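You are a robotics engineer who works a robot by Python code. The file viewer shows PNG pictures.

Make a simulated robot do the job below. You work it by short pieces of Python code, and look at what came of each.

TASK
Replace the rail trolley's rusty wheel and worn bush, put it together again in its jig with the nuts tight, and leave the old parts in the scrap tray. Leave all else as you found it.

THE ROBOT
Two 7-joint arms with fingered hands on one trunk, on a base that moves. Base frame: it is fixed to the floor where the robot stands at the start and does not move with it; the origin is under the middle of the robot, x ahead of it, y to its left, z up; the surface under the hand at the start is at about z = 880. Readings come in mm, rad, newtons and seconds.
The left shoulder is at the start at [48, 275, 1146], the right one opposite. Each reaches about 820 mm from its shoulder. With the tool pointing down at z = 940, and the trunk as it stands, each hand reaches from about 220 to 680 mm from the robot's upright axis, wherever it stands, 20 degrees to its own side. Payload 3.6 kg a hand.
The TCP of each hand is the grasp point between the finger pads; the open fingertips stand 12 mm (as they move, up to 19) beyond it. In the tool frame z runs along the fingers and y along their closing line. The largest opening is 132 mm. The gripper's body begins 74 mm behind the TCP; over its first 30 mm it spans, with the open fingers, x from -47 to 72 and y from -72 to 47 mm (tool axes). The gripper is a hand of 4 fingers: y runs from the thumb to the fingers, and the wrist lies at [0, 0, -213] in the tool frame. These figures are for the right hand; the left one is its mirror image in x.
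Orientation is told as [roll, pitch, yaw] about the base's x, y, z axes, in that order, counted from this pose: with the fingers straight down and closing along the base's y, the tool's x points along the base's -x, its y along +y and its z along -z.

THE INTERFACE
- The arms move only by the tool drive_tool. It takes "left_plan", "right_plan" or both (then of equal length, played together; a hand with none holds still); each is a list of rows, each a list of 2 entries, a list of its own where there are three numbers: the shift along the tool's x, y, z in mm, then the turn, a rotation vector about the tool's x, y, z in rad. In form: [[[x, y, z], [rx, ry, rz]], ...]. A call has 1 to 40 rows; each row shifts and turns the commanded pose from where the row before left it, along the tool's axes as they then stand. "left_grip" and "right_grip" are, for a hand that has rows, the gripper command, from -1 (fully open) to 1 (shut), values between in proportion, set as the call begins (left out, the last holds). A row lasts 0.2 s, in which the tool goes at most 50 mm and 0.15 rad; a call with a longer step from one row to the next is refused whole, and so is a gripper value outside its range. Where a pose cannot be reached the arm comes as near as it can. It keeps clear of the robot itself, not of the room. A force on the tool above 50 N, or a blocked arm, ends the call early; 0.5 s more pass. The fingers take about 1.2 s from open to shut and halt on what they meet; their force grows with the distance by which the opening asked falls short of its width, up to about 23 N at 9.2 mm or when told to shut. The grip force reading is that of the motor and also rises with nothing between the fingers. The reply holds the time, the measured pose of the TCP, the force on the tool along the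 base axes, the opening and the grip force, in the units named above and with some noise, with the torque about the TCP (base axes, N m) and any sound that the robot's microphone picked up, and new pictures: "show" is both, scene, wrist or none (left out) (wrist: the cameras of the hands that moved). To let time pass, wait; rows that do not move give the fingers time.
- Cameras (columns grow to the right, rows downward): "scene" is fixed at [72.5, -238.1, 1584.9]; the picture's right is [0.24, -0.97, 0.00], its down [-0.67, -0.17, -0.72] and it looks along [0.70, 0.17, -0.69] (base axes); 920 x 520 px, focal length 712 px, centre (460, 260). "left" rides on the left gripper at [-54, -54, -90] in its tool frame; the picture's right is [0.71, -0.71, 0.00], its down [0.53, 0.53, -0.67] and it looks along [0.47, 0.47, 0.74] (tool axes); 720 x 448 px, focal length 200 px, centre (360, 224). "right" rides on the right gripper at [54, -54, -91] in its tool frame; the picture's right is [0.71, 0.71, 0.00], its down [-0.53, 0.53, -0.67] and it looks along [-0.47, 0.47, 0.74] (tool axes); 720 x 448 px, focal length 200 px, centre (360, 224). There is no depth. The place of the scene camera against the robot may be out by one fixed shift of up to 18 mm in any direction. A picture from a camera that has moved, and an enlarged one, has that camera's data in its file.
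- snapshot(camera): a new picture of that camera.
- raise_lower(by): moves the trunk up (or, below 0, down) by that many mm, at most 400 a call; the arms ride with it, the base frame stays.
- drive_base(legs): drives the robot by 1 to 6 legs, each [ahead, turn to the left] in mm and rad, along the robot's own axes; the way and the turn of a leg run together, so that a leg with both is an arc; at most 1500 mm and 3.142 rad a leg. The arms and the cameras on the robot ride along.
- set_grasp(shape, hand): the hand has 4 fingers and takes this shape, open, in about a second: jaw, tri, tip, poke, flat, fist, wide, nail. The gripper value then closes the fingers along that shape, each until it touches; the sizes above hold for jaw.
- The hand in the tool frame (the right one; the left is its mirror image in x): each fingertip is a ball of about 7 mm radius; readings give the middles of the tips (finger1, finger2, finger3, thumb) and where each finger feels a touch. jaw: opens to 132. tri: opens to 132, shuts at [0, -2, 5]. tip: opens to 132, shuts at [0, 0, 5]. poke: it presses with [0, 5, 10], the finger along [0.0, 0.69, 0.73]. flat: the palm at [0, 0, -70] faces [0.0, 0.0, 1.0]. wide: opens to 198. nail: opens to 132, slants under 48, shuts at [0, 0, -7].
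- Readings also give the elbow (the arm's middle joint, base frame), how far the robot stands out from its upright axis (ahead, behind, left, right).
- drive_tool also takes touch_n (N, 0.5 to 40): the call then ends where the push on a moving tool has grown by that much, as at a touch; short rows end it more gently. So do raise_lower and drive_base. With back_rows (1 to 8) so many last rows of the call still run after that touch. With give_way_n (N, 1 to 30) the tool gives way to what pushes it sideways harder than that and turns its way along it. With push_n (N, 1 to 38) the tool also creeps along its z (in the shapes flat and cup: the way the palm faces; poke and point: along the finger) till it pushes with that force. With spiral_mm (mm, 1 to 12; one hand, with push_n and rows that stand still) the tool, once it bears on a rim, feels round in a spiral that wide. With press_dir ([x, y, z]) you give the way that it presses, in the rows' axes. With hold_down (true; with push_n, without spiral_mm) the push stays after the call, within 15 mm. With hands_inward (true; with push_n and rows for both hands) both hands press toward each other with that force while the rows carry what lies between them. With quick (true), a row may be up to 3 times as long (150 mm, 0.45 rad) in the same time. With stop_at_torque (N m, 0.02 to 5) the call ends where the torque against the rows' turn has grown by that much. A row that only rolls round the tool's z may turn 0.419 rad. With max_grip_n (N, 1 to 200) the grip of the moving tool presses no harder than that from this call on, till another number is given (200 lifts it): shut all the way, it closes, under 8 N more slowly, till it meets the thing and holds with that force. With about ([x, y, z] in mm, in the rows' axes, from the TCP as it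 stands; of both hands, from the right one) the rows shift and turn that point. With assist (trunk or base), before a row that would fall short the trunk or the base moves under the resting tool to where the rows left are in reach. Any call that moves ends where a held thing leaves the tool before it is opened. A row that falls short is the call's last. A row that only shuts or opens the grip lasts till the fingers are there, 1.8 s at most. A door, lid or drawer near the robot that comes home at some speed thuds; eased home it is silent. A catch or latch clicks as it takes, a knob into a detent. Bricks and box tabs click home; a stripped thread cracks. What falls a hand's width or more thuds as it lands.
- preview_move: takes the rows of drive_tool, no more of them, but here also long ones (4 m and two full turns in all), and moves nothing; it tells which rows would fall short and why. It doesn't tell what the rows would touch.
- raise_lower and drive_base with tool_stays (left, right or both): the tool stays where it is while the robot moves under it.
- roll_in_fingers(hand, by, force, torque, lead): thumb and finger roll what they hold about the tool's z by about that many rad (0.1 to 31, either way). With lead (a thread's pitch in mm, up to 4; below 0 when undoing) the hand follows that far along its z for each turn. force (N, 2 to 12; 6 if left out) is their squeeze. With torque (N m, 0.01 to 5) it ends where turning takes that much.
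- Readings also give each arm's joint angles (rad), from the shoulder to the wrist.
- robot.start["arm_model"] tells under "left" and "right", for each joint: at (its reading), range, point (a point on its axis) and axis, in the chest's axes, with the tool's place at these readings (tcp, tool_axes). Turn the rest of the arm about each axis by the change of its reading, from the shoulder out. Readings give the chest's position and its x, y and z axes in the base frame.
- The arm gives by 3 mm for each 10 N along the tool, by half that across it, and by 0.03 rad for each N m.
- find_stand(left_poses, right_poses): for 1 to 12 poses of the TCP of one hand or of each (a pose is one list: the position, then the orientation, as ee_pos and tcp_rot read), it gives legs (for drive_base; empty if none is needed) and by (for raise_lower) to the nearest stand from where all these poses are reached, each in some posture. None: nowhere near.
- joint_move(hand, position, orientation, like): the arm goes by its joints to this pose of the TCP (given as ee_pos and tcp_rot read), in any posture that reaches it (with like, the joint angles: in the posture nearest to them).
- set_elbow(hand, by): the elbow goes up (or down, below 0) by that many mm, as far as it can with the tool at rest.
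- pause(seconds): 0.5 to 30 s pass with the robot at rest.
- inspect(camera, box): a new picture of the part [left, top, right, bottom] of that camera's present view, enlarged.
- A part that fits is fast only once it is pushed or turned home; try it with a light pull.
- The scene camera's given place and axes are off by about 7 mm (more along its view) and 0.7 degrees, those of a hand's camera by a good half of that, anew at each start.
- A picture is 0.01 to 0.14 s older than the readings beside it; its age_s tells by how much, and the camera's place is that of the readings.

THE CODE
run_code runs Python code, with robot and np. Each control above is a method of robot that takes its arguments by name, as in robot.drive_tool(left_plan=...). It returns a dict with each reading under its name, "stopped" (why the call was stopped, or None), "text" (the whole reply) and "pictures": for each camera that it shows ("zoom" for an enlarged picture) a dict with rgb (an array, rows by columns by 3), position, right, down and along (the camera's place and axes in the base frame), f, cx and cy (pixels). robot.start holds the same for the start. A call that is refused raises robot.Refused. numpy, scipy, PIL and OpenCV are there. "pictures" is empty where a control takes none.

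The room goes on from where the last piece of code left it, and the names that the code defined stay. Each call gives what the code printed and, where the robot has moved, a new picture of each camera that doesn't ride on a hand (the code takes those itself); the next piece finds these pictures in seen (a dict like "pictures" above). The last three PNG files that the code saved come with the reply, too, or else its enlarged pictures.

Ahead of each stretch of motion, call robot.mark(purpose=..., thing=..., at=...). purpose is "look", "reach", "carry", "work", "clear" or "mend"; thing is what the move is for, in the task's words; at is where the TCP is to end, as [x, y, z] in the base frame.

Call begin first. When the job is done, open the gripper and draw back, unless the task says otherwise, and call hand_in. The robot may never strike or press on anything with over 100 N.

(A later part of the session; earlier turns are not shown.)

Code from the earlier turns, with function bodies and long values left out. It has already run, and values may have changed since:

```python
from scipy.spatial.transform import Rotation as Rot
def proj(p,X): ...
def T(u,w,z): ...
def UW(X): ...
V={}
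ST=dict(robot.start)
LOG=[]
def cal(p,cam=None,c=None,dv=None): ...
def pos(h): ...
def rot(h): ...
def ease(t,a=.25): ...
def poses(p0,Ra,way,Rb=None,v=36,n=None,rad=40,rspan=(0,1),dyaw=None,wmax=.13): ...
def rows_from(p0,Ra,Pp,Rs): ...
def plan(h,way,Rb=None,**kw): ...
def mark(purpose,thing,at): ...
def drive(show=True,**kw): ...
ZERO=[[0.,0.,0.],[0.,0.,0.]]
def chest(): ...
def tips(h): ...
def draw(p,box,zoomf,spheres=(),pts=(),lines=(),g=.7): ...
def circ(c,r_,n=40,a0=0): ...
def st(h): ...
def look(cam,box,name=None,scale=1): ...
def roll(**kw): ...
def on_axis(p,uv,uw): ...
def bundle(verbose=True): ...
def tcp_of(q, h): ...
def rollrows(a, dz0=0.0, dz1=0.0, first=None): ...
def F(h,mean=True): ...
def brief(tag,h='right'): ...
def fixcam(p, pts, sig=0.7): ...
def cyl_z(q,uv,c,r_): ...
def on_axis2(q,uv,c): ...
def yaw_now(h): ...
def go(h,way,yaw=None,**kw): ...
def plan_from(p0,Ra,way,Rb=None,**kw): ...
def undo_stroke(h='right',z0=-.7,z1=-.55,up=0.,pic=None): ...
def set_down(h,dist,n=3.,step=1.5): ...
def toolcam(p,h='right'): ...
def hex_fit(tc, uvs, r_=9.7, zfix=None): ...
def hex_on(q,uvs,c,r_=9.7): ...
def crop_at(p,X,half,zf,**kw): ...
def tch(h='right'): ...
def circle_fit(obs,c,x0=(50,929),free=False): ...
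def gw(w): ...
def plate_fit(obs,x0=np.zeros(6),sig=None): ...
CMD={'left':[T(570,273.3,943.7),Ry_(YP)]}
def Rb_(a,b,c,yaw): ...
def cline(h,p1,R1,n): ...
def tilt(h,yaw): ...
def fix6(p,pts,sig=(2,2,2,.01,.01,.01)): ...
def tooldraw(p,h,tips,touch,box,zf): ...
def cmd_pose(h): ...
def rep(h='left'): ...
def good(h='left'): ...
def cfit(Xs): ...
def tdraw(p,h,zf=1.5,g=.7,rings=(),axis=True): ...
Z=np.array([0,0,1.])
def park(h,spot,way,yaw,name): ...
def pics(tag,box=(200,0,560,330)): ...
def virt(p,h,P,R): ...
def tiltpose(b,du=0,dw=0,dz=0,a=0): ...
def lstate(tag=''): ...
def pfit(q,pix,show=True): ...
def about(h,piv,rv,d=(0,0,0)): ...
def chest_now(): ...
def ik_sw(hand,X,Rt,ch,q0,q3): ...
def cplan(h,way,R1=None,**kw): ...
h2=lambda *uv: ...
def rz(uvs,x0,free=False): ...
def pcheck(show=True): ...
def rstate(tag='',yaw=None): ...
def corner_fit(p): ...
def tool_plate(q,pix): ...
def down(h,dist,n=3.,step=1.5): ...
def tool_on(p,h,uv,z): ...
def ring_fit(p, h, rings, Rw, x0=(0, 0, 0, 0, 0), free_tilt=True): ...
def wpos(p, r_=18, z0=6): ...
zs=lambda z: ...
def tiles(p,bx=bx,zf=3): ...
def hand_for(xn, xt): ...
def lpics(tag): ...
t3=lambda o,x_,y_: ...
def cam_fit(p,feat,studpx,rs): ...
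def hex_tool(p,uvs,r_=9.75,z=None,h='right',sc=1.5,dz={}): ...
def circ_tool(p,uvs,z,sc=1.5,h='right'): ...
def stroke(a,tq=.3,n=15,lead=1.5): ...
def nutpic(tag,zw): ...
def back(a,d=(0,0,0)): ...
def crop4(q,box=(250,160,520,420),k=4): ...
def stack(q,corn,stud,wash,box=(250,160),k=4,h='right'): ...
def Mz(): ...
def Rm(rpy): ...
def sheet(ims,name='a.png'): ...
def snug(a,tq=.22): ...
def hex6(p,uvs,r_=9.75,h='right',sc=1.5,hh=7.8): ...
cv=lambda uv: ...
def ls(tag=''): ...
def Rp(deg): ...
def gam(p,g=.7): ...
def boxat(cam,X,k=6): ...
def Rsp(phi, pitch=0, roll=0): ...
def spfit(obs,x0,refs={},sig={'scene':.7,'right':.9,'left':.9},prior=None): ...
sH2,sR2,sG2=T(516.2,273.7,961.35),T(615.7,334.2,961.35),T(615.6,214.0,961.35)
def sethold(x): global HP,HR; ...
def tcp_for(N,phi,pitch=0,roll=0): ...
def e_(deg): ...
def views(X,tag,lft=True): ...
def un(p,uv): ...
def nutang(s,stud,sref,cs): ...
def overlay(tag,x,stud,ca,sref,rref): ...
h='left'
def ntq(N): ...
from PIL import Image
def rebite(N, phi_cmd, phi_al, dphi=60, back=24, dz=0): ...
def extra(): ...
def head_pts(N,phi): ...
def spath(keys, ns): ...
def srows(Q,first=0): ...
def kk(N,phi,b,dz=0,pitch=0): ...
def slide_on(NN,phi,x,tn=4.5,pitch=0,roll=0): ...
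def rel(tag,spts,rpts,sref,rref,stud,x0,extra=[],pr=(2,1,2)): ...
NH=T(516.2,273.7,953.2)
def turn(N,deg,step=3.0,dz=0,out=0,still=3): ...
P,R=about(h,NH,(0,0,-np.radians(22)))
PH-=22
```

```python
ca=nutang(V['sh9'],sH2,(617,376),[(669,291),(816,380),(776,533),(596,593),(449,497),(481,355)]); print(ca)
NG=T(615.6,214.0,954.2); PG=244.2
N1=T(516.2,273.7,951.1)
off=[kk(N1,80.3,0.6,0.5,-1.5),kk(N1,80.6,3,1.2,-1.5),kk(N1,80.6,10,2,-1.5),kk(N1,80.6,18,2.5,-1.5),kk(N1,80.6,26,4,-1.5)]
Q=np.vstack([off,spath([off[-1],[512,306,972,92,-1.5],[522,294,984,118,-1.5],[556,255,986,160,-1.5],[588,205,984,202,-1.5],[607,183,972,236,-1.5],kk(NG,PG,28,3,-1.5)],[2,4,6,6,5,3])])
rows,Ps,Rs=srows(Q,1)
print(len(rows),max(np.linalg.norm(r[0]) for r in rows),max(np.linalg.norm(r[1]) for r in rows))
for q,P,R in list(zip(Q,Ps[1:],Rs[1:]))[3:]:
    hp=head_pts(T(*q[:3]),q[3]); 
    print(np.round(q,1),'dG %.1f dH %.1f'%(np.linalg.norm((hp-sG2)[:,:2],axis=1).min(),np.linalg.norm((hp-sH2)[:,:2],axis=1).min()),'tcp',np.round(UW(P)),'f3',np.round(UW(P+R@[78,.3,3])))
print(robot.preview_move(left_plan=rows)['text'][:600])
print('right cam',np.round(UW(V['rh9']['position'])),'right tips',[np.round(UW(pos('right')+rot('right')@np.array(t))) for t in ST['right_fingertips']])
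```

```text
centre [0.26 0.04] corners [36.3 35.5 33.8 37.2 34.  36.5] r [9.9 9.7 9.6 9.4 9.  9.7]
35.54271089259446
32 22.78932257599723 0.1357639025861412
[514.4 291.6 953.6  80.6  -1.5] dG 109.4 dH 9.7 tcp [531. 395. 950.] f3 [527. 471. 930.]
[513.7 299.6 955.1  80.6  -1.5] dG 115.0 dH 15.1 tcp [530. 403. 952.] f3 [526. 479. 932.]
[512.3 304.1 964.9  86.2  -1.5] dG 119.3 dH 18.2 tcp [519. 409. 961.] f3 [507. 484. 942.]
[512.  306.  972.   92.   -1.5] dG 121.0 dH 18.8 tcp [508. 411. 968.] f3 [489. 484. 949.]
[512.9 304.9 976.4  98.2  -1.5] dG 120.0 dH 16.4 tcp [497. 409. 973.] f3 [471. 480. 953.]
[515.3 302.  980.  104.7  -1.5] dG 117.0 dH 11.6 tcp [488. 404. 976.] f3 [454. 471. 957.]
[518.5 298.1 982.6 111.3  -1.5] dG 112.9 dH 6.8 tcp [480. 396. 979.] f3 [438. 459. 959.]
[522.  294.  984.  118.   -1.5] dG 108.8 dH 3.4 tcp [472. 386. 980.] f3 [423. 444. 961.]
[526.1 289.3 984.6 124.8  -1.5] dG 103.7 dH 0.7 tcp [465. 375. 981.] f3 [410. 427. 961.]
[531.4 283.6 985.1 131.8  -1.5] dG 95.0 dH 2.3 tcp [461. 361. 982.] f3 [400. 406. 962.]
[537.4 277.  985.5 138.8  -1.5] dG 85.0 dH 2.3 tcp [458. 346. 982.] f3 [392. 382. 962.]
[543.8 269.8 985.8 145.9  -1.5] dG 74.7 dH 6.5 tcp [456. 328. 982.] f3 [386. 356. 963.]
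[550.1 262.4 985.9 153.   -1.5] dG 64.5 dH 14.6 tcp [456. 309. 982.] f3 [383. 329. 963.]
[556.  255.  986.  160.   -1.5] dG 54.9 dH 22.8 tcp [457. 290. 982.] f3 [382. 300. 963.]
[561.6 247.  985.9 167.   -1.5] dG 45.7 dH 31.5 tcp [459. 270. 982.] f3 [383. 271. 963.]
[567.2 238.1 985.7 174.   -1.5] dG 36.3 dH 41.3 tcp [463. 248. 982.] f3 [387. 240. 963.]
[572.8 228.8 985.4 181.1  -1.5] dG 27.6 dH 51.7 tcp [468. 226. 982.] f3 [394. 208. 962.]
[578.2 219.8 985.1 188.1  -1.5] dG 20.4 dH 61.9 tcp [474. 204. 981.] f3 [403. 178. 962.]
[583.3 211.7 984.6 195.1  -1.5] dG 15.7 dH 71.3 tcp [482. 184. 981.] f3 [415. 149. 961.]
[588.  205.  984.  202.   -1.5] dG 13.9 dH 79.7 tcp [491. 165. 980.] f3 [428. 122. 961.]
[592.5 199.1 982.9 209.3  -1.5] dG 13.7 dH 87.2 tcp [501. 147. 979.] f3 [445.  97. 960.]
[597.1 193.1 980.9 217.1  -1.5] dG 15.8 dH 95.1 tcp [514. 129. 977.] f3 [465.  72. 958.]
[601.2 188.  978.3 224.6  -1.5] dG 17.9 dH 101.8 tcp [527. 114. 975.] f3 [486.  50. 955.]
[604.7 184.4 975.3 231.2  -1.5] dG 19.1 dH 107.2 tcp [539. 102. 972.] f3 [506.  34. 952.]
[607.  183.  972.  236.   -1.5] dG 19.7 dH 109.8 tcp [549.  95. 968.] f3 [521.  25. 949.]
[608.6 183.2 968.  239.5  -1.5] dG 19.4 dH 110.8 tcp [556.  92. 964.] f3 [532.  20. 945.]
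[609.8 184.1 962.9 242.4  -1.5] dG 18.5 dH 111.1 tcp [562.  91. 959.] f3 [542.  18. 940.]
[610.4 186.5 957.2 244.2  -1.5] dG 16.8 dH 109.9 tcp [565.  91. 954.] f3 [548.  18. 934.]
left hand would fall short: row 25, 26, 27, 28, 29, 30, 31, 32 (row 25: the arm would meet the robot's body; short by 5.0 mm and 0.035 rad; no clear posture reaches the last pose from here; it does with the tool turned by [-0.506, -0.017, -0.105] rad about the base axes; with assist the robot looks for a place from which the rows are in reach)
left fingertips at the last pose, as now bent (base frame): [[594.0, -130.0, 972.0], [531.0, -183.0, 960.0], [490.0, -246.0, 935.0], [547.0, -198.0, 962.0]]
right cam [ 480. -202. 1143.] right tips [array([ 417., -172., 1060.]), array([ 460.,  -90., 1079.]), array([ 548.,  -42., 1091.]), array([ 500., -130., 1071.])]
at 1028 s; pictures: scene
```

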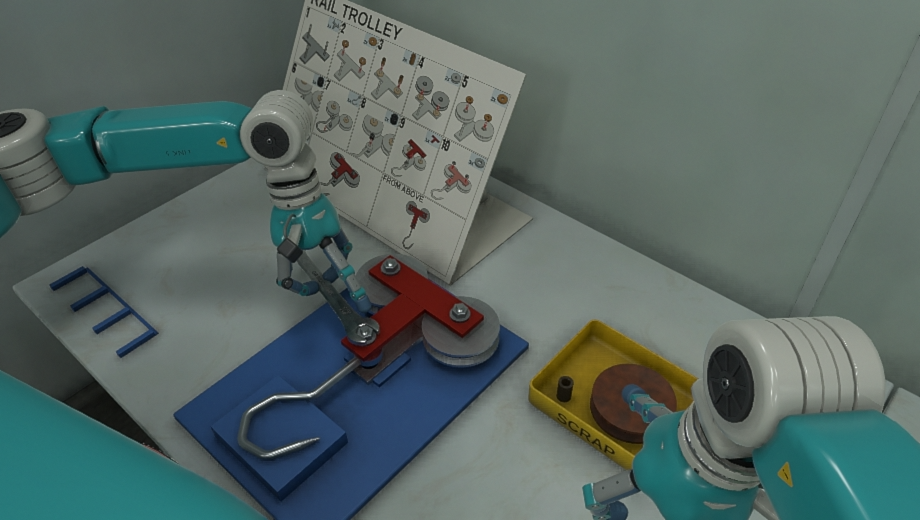

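```python
R0_=np.array([[-1,0,0],[0,1,0],[0,0,-1.]])
def rpy(R): return Rot.from_matrix(R@R0_.T).as_euler('xyz')
print(np.round(rpy(rot(h)),3),ST['left_tcp_rot'])
def ps_(N,phi,pitch=-1.5):
    P,R=tcp_for(N,phi,pitch); return [*map(float,P),*map(float,rpy(R))]
poses_=[ps_(NG-e_(PG-165)*28,PG),ps_(NG,PG),ps_(NG,220),ps_(NG,200),ps_(NG,176)]
r=robot.find_stand(left_poses=poses_); print(r['text'])
r=robot.find_stand(left_poses=poses_+[ps_(T(561.7,547.9,890),113.3,0)]); print(r['text'])
am=robot.start['arm_model']['left']
print(am)
print({k:ST[k] for k in ST if 'chest' in k or 'robot' in k or 'stands' in k or 'trunk' in k})
```

```text
[-0.07  -0.217 -2.061] [-0.07, -0.217, -2.061]
legs: [[0.0, -0.785], [106.1, 0.0], [0.0, 0.524]]
by: 0.0
legs: [[0.0, -0.785], [106.1, 0.0], [0.0, 0.524]]
by: 0.0
{'at': [1.78565, 0.85643, -1.01508, 1.62333, -1.22906, 1.91916, -0.31974], 'range': [[-1.15192, 2.96706], [-0.40143, 2.56563], [-2.56563, 2.56563], [0.03491, 2.51327], [-2.86234, 2.86234], [-2.00713, 2.00713], [-3.00197, 3.00197]], 'point': [[18.8, 214.6, 1.5], [38.4, 275.4, 24.8], [116.1, 317.6, 55.7], [306.7, 390.8, 138.5], [357.3, 320.3, 181.2], [412.4, 145.6, 250.4], [414.6, 145.6, 195.4]], 'axis': [[0.0003, -0.9553, -0.2955], [-0.2141, -0.2887, 0.9332], [-0.8293, -0.451, -0.3299], [0.4542, -0.2002, -0.8681], [-0.2815, 0.8923, -0.353], [0.9486, 0.3143, 0.0378], [-0.0399, 0.0002, 0.9992]], 'slides': [False, False, False, False, False, False, False], 'tcp': [420.9, 145.6, 37.6], 'tool_axes': [[-0.9992, 0.0, -0.0399], [0.0, 1.0, -0.0002], [0.0399, -0.0002, -0.9992]]}
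{'trunk travel left (down, up)': [-403.0, 272.0], 'robot x, y, heading': [171.8, 116.4, -0.234], 'stands out': [555.0, 258.0, 426.0, 645.0], 'chest position': [178.2, 114.4, 1127.1], 'chest axes': [[0.9717, -0.2335, -0.036], [0.2337, 0.9723, -0.0005], [0.0351, -0.008, 0.9994]]}
at 1028 s; pictures: scene
```

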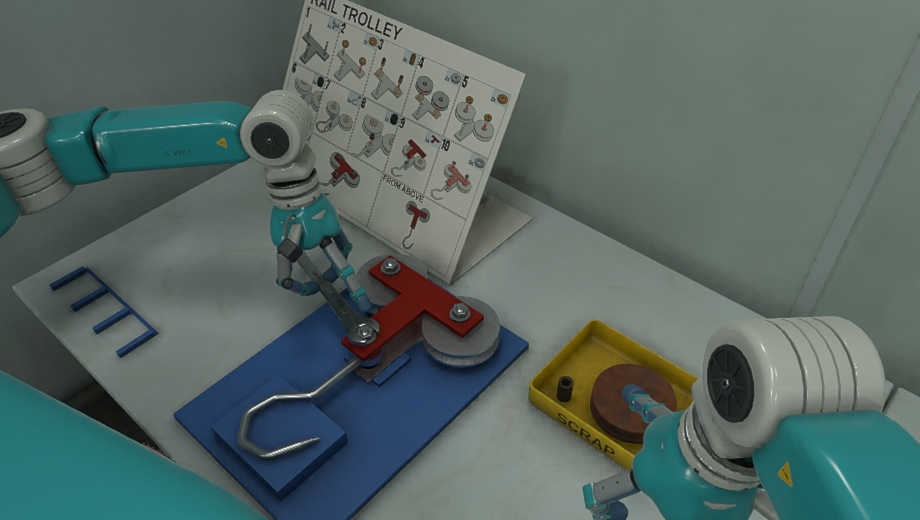

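```python
C0=np.array([171.8,116.4,0])
def prev_rot(thb,shift=(0,0)):
    Rr=Rot.from_rotvec([0,0,thb]).as_matrix()
    P0,R0=CMD[h]; Ps_=[];Rs_=[]
    for N,phi in [(T(512,306,984),92),(T(540,275,986),140),(T(588,205,984),202),(NG-e_(PG-165)*28,PG),(NG,PG),(NG,220),(NG,200),(NG,176)]:
        P,R=tcp_for(N,phi,-1.5); s=min(1,len(Ps_)/2)
        Rr=Rot.from_rotvec([0,0,thb*s]).as_matrix()
        Ps_.append(C0+Rr@(P-C0-T(*shift,0)*s)); Rs_.append(Rr@R)
    return robot.preview_move(left_plan=rows_from(P0,R0,Ps_,Rs_))['text'].split('\n')[0]
for a in (.25,.35,.45,.55,.7): print(a,prev_rot(a))
p=robot.snapshot(camera='right')['pictures']['right']; p['cam']='right'; gam(p).resize((1440,896),Image.BICUBIC).save('a.png')
p=robot.start['pictures']; print(p.keys())
Image.fromarray(np.hstack([p['left']['rgb'],p['right']['rgb']])).save('b.png')
print(LOG[0]['text'][:900])
```

```text
0.25 left hand would fall short: row 4 (row 4: the arm would meet the robot's body; short by 13.0 mm and 0.087 rad; another posture of the arm reaches the last pose; with assist the robot looks for a place from which the rows are in reach)
0.35 every row is in reach
0.45 every row is in reach
0.55 every row is in reach
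0.7 every row is in reach
dict_keys(['scene', 'right', 'left'])
time_s: 5.6
left_ee_pos: [625.2, 153.9, 1140.7]
left_tcp_rot: [0.001, 0.002, -0.236]
left_force: [1.6, -0.3, -0.6]
left_moment: [0.03, 0.01, -0.02]
left_grip_width: 131.8
left_finger_force: 0.0
left_shape: jaw
left_fingertips: [[-73.3, -0.1, 5.3], [-0.2, 72.7, 5.1], [73.3, -0.5, 5.5], [0.0, -73.3, 4.4]]
left_joint angles: [1.785, 0.853, -1.016, 1.621, -1.23, 1.918, -0.318]
left_elbow: [575.4, 420.3, 1248.3]
right_ee_pos: [569.4, -161.4, 1135.8]
right_tcp_rot: [0.0, 0.004, -0.236]
right_force: [-0.5, 0.8, -0.4]
right_moment: [0.04, 0.0, 0.01]
right_grip_width: 132.0
right_finger_force: 0.1
right_shape: jaw
right_fingertips: [[71.7, -0.1, 4.8], [0.3, 72.3, 4.5], [-71.8, -0.1, 5.3], [0.6, -72.4, 5.0]]
right_joint angles: [1.845, 0.951, -1.175, 1.595, -1.185, 1.833, 2.686]
right_elbow: [368.4, -357.7, 1264.1]
trunk travel left (down, up): [-400.0, 276.0]
robot x, y, heading: [171.7, 116.2, -
at 1028 s; pictures: scene, a.png, b.png
```

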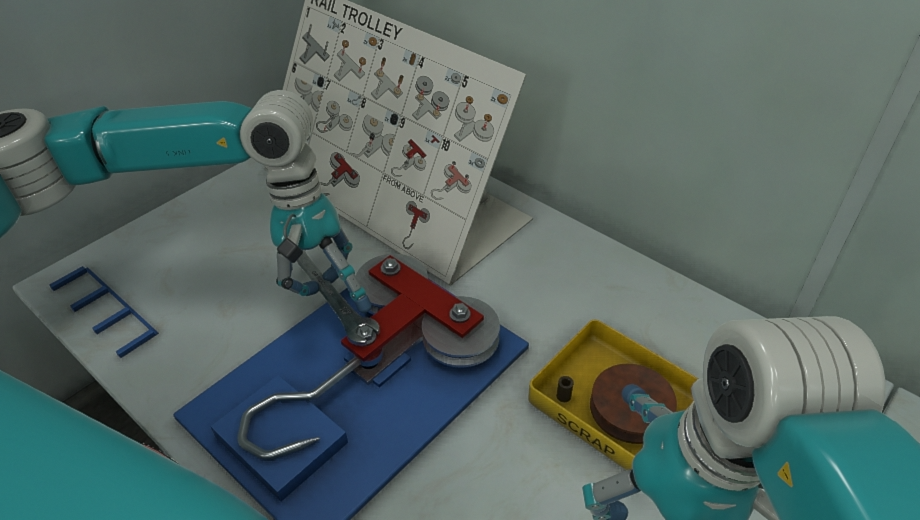

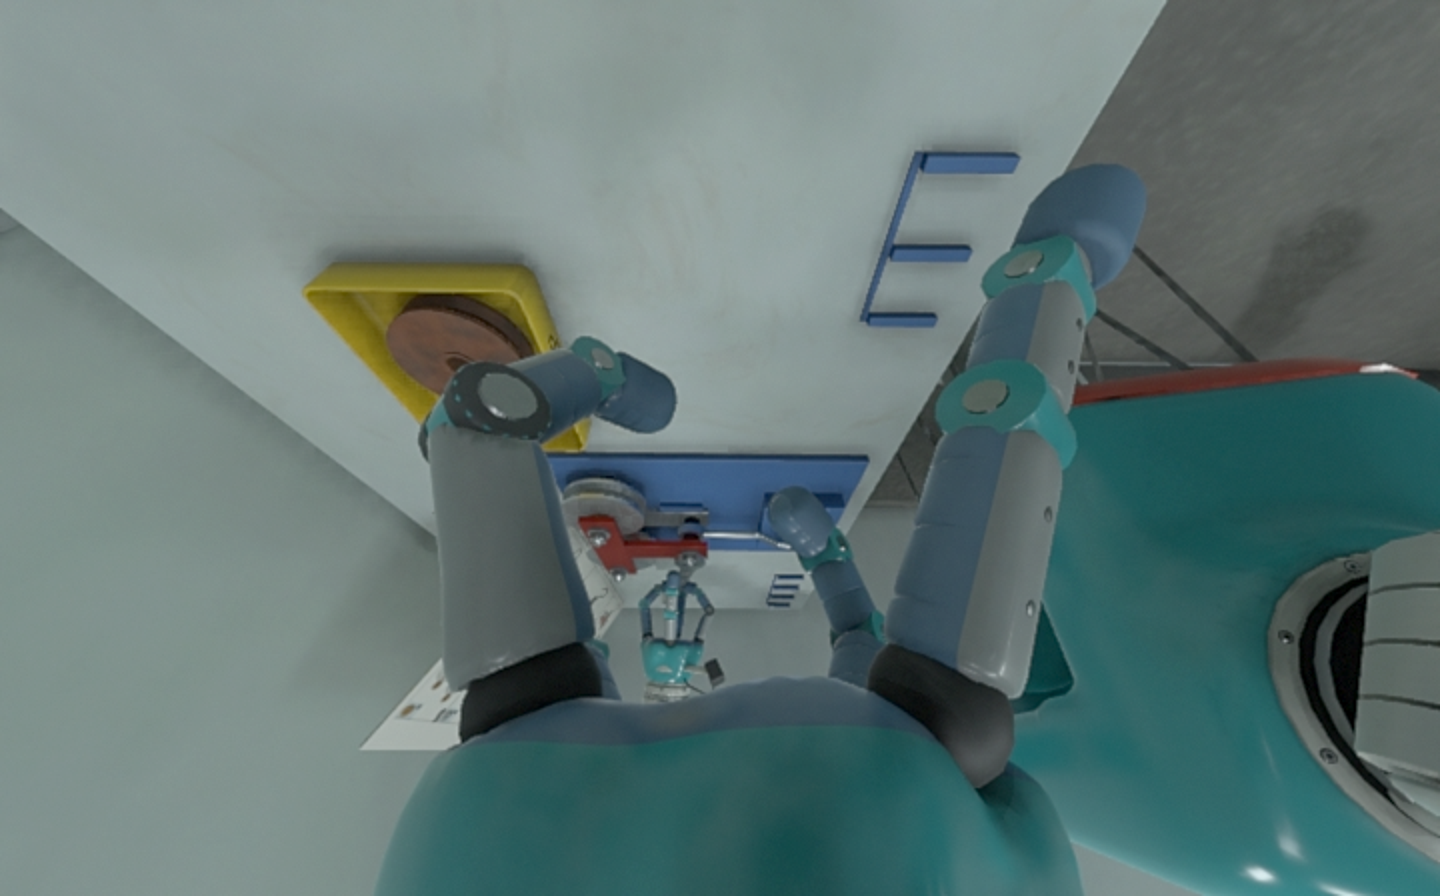

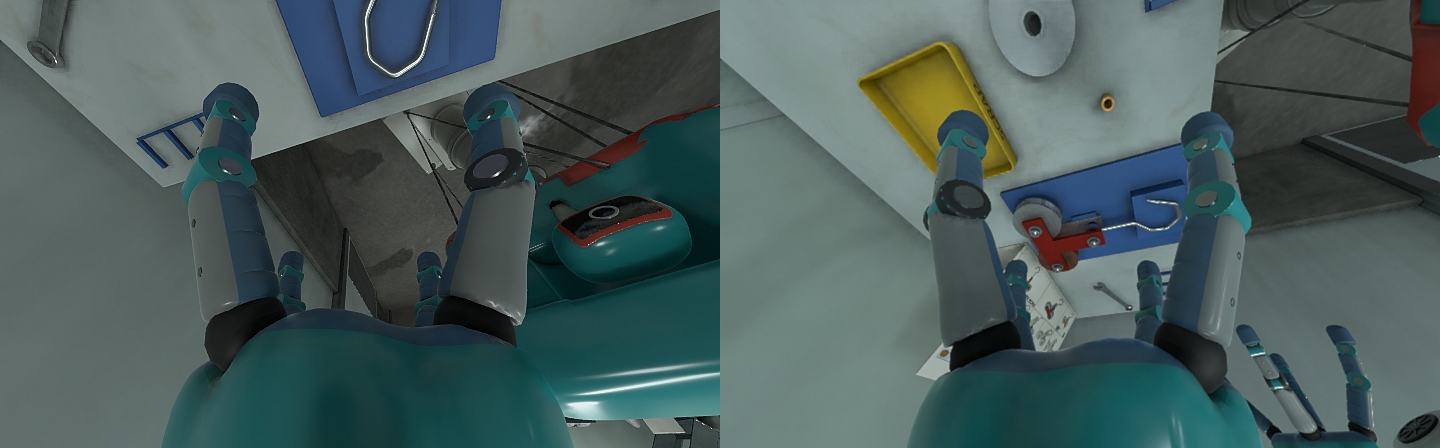

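```python
TB=0.43
Rr=Rot.from_rotvec([0,0,TB]).as_matrix()
Nv=UW(C0+Rr@(T(607,181,988)-C0)); PV=238+np.degrees(TB); print(np.round(Nv),PV)
# swing: interpolate the TCP (not the head) so the hand moves on a short path
Pa_,_=tcp_for(T(512,307,978),92,-1.5); Pb_,Rb_=tcp_for(T(*Nv),PV,-1.5)
Q=[*off,[512.5,304,966,85,-1.5],[512,307,978,92,-1.5]]
n=21
for i in range(1,n+1):
    s=i/n; ph=92+(PV-92)*s; z=978+10*min(1,i/3)
    tcp=Pa_+(Pb_-Pa_)*s; P_,_=tcp_for(T(0,0,z),ph,-1.5); N_=tcp-P_; Q.append([*UW(N_)[:2],z,ph,-1.5])
Q=np.array(Q); rows,Ps,Rs=srows(Q,1)
print(len(rows),max(np.linalg.norm(r[0]) for r in rows),max(np.linalg.norm(r[1]) for r in rows))
for q,P,R in list(zip(Q,Ps[1:],Rs[1:]))[4::2]:
    print(np.round(q),'tcp',np.round(UW(P)),'f3',np.round(UW(P+R@[78,.3,3])))
print(robot.preview_move(left_plan=rows)['text'][:600])
```

```text
[562. 395. 988.] 262.6371851906254
29 18.229655382031734 0.1418181289481774
[514. 300. 955.  81.  -2.] tcp [530. 403. 952.] f3 [526. 479. 932.]
[512. 307. 978.  92.  -2.] tcp [508. 412. 974.] f3 [489. 485. 955.]
[545. 301. 985. 108.  -2.] tcp [511. 400. 981.] f3 [473. 465. 961.]
[576. 303. 988. 125.  -2.] tcp [515. 389. 984.] f3 [460. 440. 965.]
[601. 311. 988. 141.  -2.] tcp [519. 377. 984.] f3 [452. 411. 965.]
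[620. 325. 988. 157.  -2.] tcp [523. 366. 984.] f3 [449. 380. 965.]
[632. 342. 988. 173.  -2.] tcp [527. 354. 984.] f3 [452. 347. 965.]
[635. 361. 988. 190.  -2.] tcp [531. 342. 984.] f3 [461. 314. 965.]
[630. 377. 988. 206.  -2.] tcp [535. 331. 984.] f3 [476. 284. 965.]
[617. 390. 988. 222.  -2.] tcp [539. 319. 984.] f3 [495. 258. 965.]
[598. 397. 988. 238.  -2.] tcp [543. 308. 984.] f3 [518. 236. 965.]
[574. 397. 988. 255.  -2.] tcp [547. 296. 984.] f3 [543. 221. 965.]
every row is in reach
left fingertips at the last pose, as now bent (base frame): [[653.0, 67.0, 1002.0], [610.0, -4.0, 991.0], [592.0, -76.0, 965.0], [630.0, -13.0, 992.0]]
at 1028 s; pictures: scene
```

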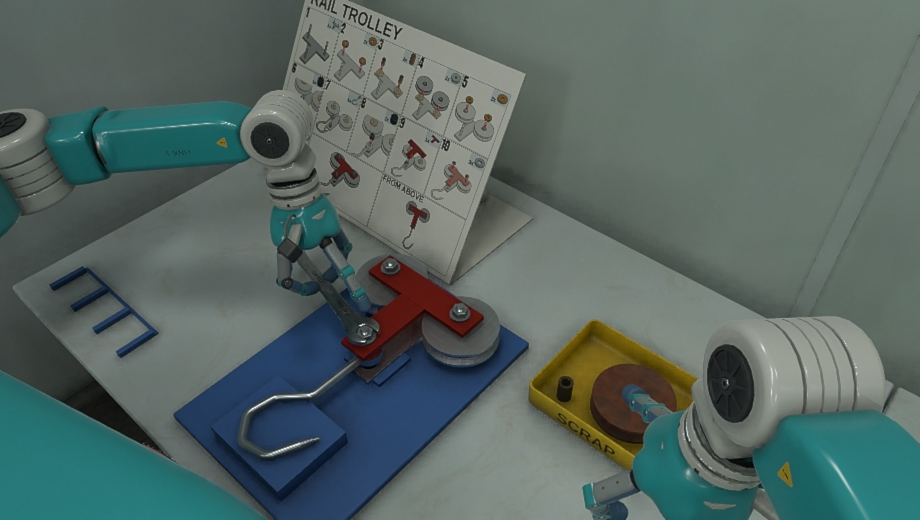

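```python
Q[7:,2]=[978+24*np.sin(min(1,i/7)*np.pi/2) for i in range(1,n+1)]
rows,Ps,Rs=srows(Q,1)
mark('carry',"spanner to the nut of the other wheel",Ps[-1])
drive(False,left_plan=rows); CMD[h]=[Ps[-1],Rs[-1]]; ls('swung'); print(extra())
l=look('left',[130,0,490,224]); gam(l).resize((1080,672),Image.BICUBIC).save('c.png')
```

```text
swung t 1033.7 uwz [550.8 290.7 998.5] cmd [549.1 290.1 998.4] beta 94.9 tilt [ 0.225 -0.046 -0.007] F [-0.2 -0.  -2. ] M [-0.05 -0.01  0.02] w 8.7 gf 5.4 j7 1.147 elbow [ 374.  486. 1203.] 
     [[-89.6, 0.1, -4.7], [0.3, 11.9, -5.4], [89.6, 0.2, -4.3], [-0.2, -12.3, -6.6]] [None, [-1.8, 8.7, -1.1], [78.6, 7.1, -18.1], [-1.3, -7.8, -3.5]]
['stops so far: 1, the hardest at 72 N']
at 1034 s; pictures: scene, c.png
```

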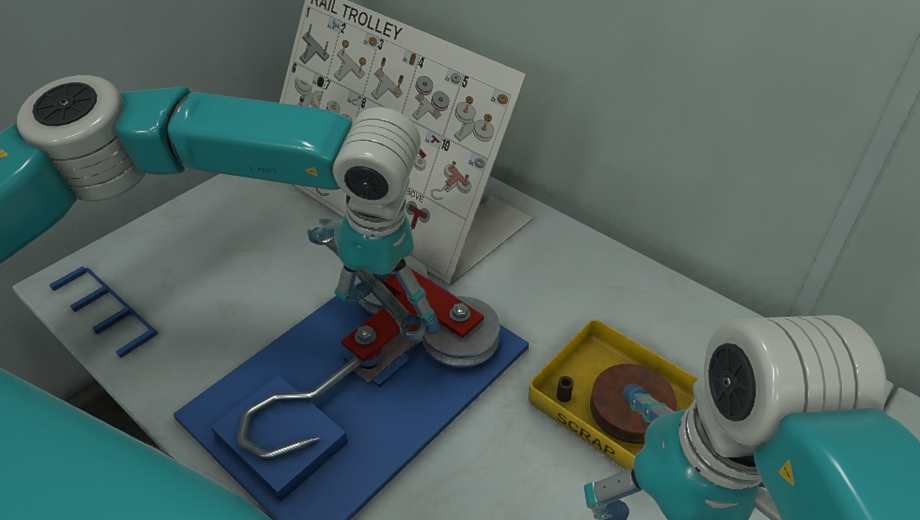

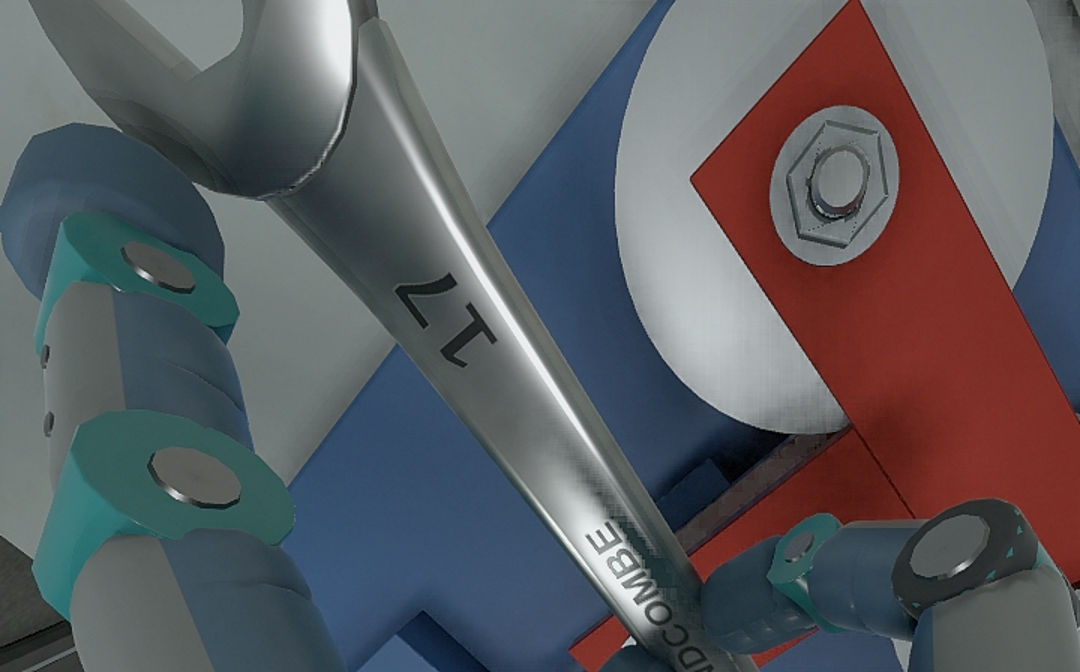

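```python
Pp=pos(h)+rot(h)@np.array([0,0,-8.])
c=cal(look('right',[0,0,720,448])); u_,v_=proj(c,Pp); print(u_,v_)
p=look('right',[int(u_-40),int(v_-25),int(u_+40),int(v_+25)]); gam(p).resize((1440,900),Image.BICUBIC).save('b.png'); VR=p
p=look('left',[310,160,430,235]); gam(p).resize((1280,800),Image.BICUBIC).save('c.png')
p=look('scene',[270,205,510,345]); gam(p).resize((1380,780),Image.BICUBIC).save('a.png'); VS=p
```

```text
329.81817762449367 303.8250618343376
at 1034 s; pictures: b.png, c.png, a.png
```

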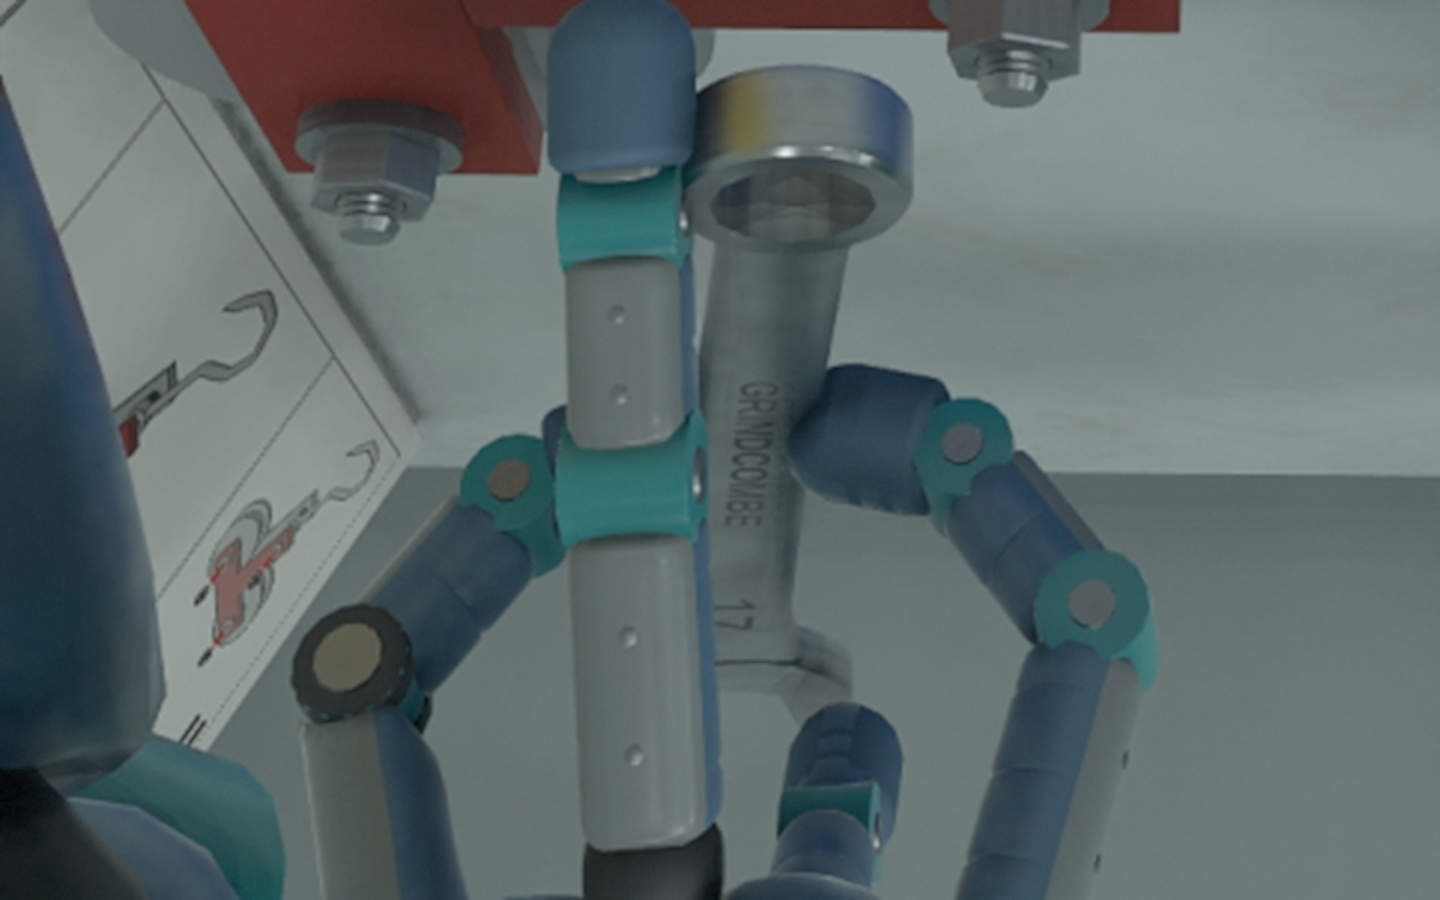

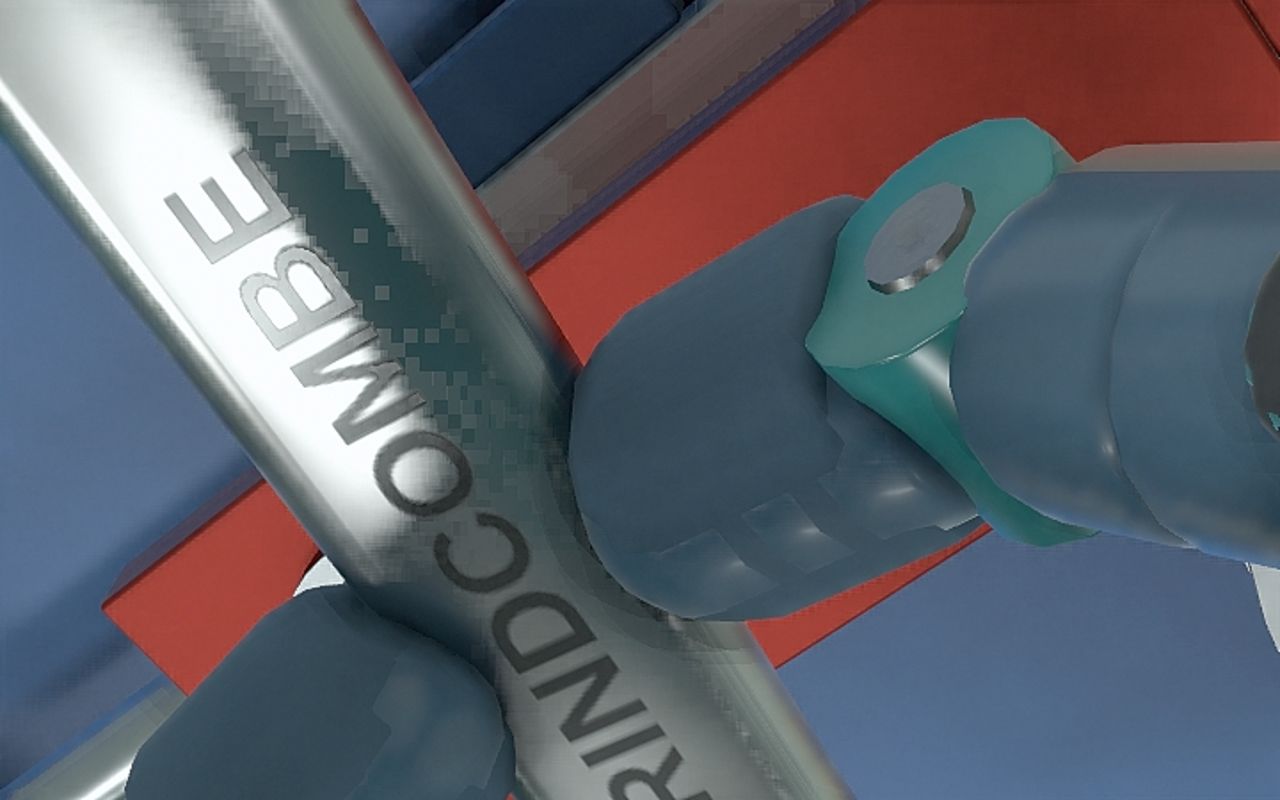

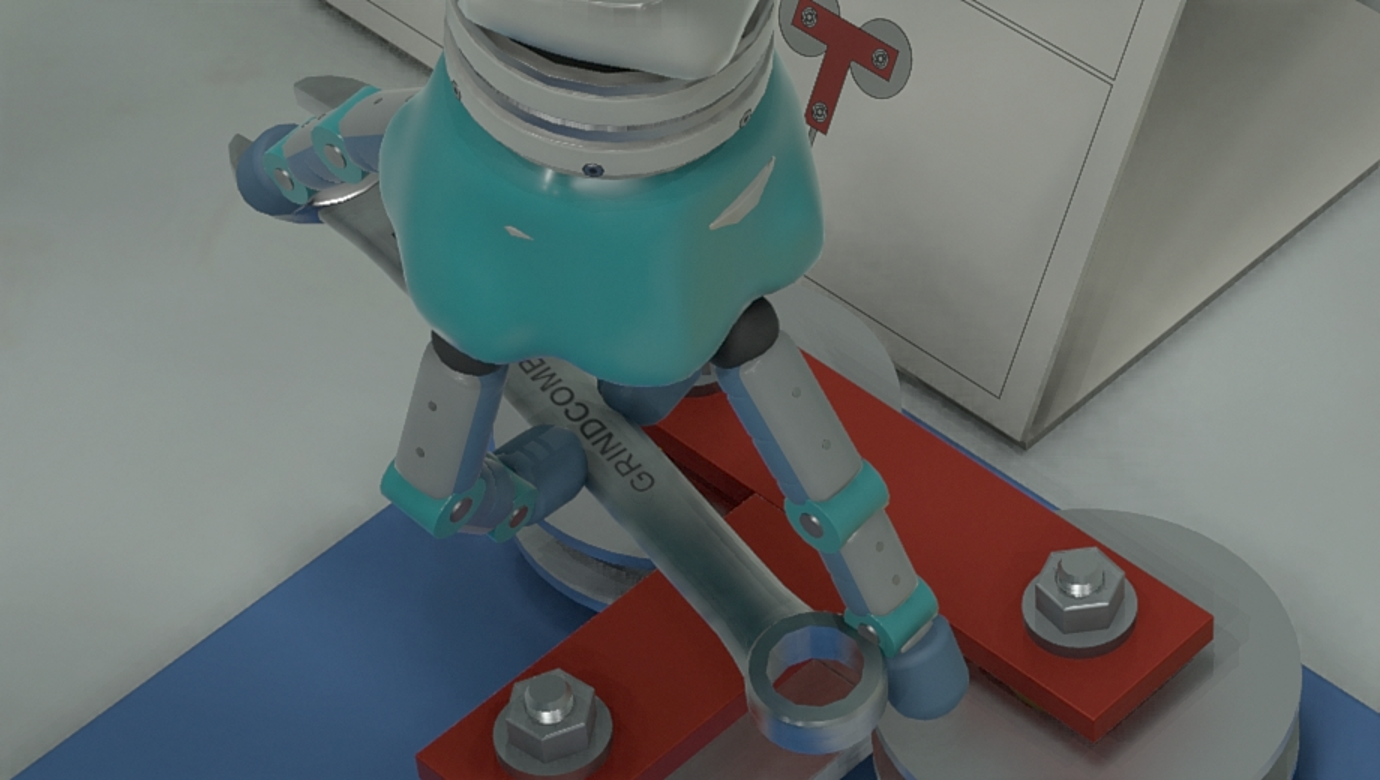

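```python
def tri(obs):
    A=np.zeros((3,3)); b=np.zeros(3)
    for c,(u_,v_) in obs:
        d=np.array(c['along'])+(u_-c['cx'])/c['f']*np.array(c['right'])+(v_-c['cy'])/c['f']*np.array(c['down']); d/=np.linalg.norm(d)
        M=np.eye(3)-np.outer(d,d); A+=M; b+=M@np.array(c['position'])
    X=np.linalg.solve(A,b); return X,[np.round(proj(c,X)-np.array(uv),1) for c,uv in obs]
VL=look('left',[310,160,430,235])
cS,cR,cL=cal(VS),cal(VR),cal(VL)
s_=lambda u_,v_:(cS,(u_/1.5,v_/1.5)); r_=lambda u_,v_:(cR,(u_/2,v_/2)); l_=lambda u_,v_:(cL,(u_*720/1280,v_*448/800))
Pa,Ra=pos(h),rot(h)
for nm,obs in (('ring',[s_(815,662),r_(797,200)]),('C',[s_(583,415),l_(482,555)]),('Cr',[s_(583,415),r_(752,462)]),('G',[s_(642,482),r_(765,388)]),('M',[s_(547,382),l_(352,385)]),('N',[s_(610,447),l_(595,705)]),('hook stud',[s_(547,692),r_(1012,92)])):
    X,e=tri(obs); print(nm,np.round(UW(X),1),'tool',np.round(Ra.T@(X-Pa),1),e)
print(ST['left_fingertips'])
```

```text
ring [536.2 213.1 997.2] tool [ 74.5  20.2 -16.6] [array([-1. ,  1.7]), array([-2.1,  1.4])]
C [ 550.3  293.4 1003.3] tool [-3.8  0.1 -4.1] [array([0.8, 0. ]), array([-2.8, -0.2])]
Cr [ 548.7  291.9 1005.4] tool [-2.9  1.6 -6.5] [array([-0.2,  0.4]), array([-0.4,  0.3])]
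G [ 545.3  271.3 1001.8] tool [17.7  6.7 -7.8] [array([-0.6,  1. ]), array([-1.2,  0.8])]
M [ 551.4  305.  1004.6] tool [-15.2  -2.   -2.7] [array([1.9, 0.1]), array([-6.7, -0.6])]
N [ 548.5  282.9 1002.3] tool [ 6.6  2.6 -5.6] [array([ 2.4, -0.1]), array([-7.8, -0.4])]
hook stud [515.  273.1 961.5] tool [22.2 39.3 30.5] [array([-0.2,  0.3]), array([-0.4,  0.2])]
[[-89.6, 0.1, -4.7], [0.3, 11.9, -5.4], [89.6, 0.2, -4.3], [-0.2, -12.3, -6.6]]
at 1034 s; pictures: 2086_zoom.png
```

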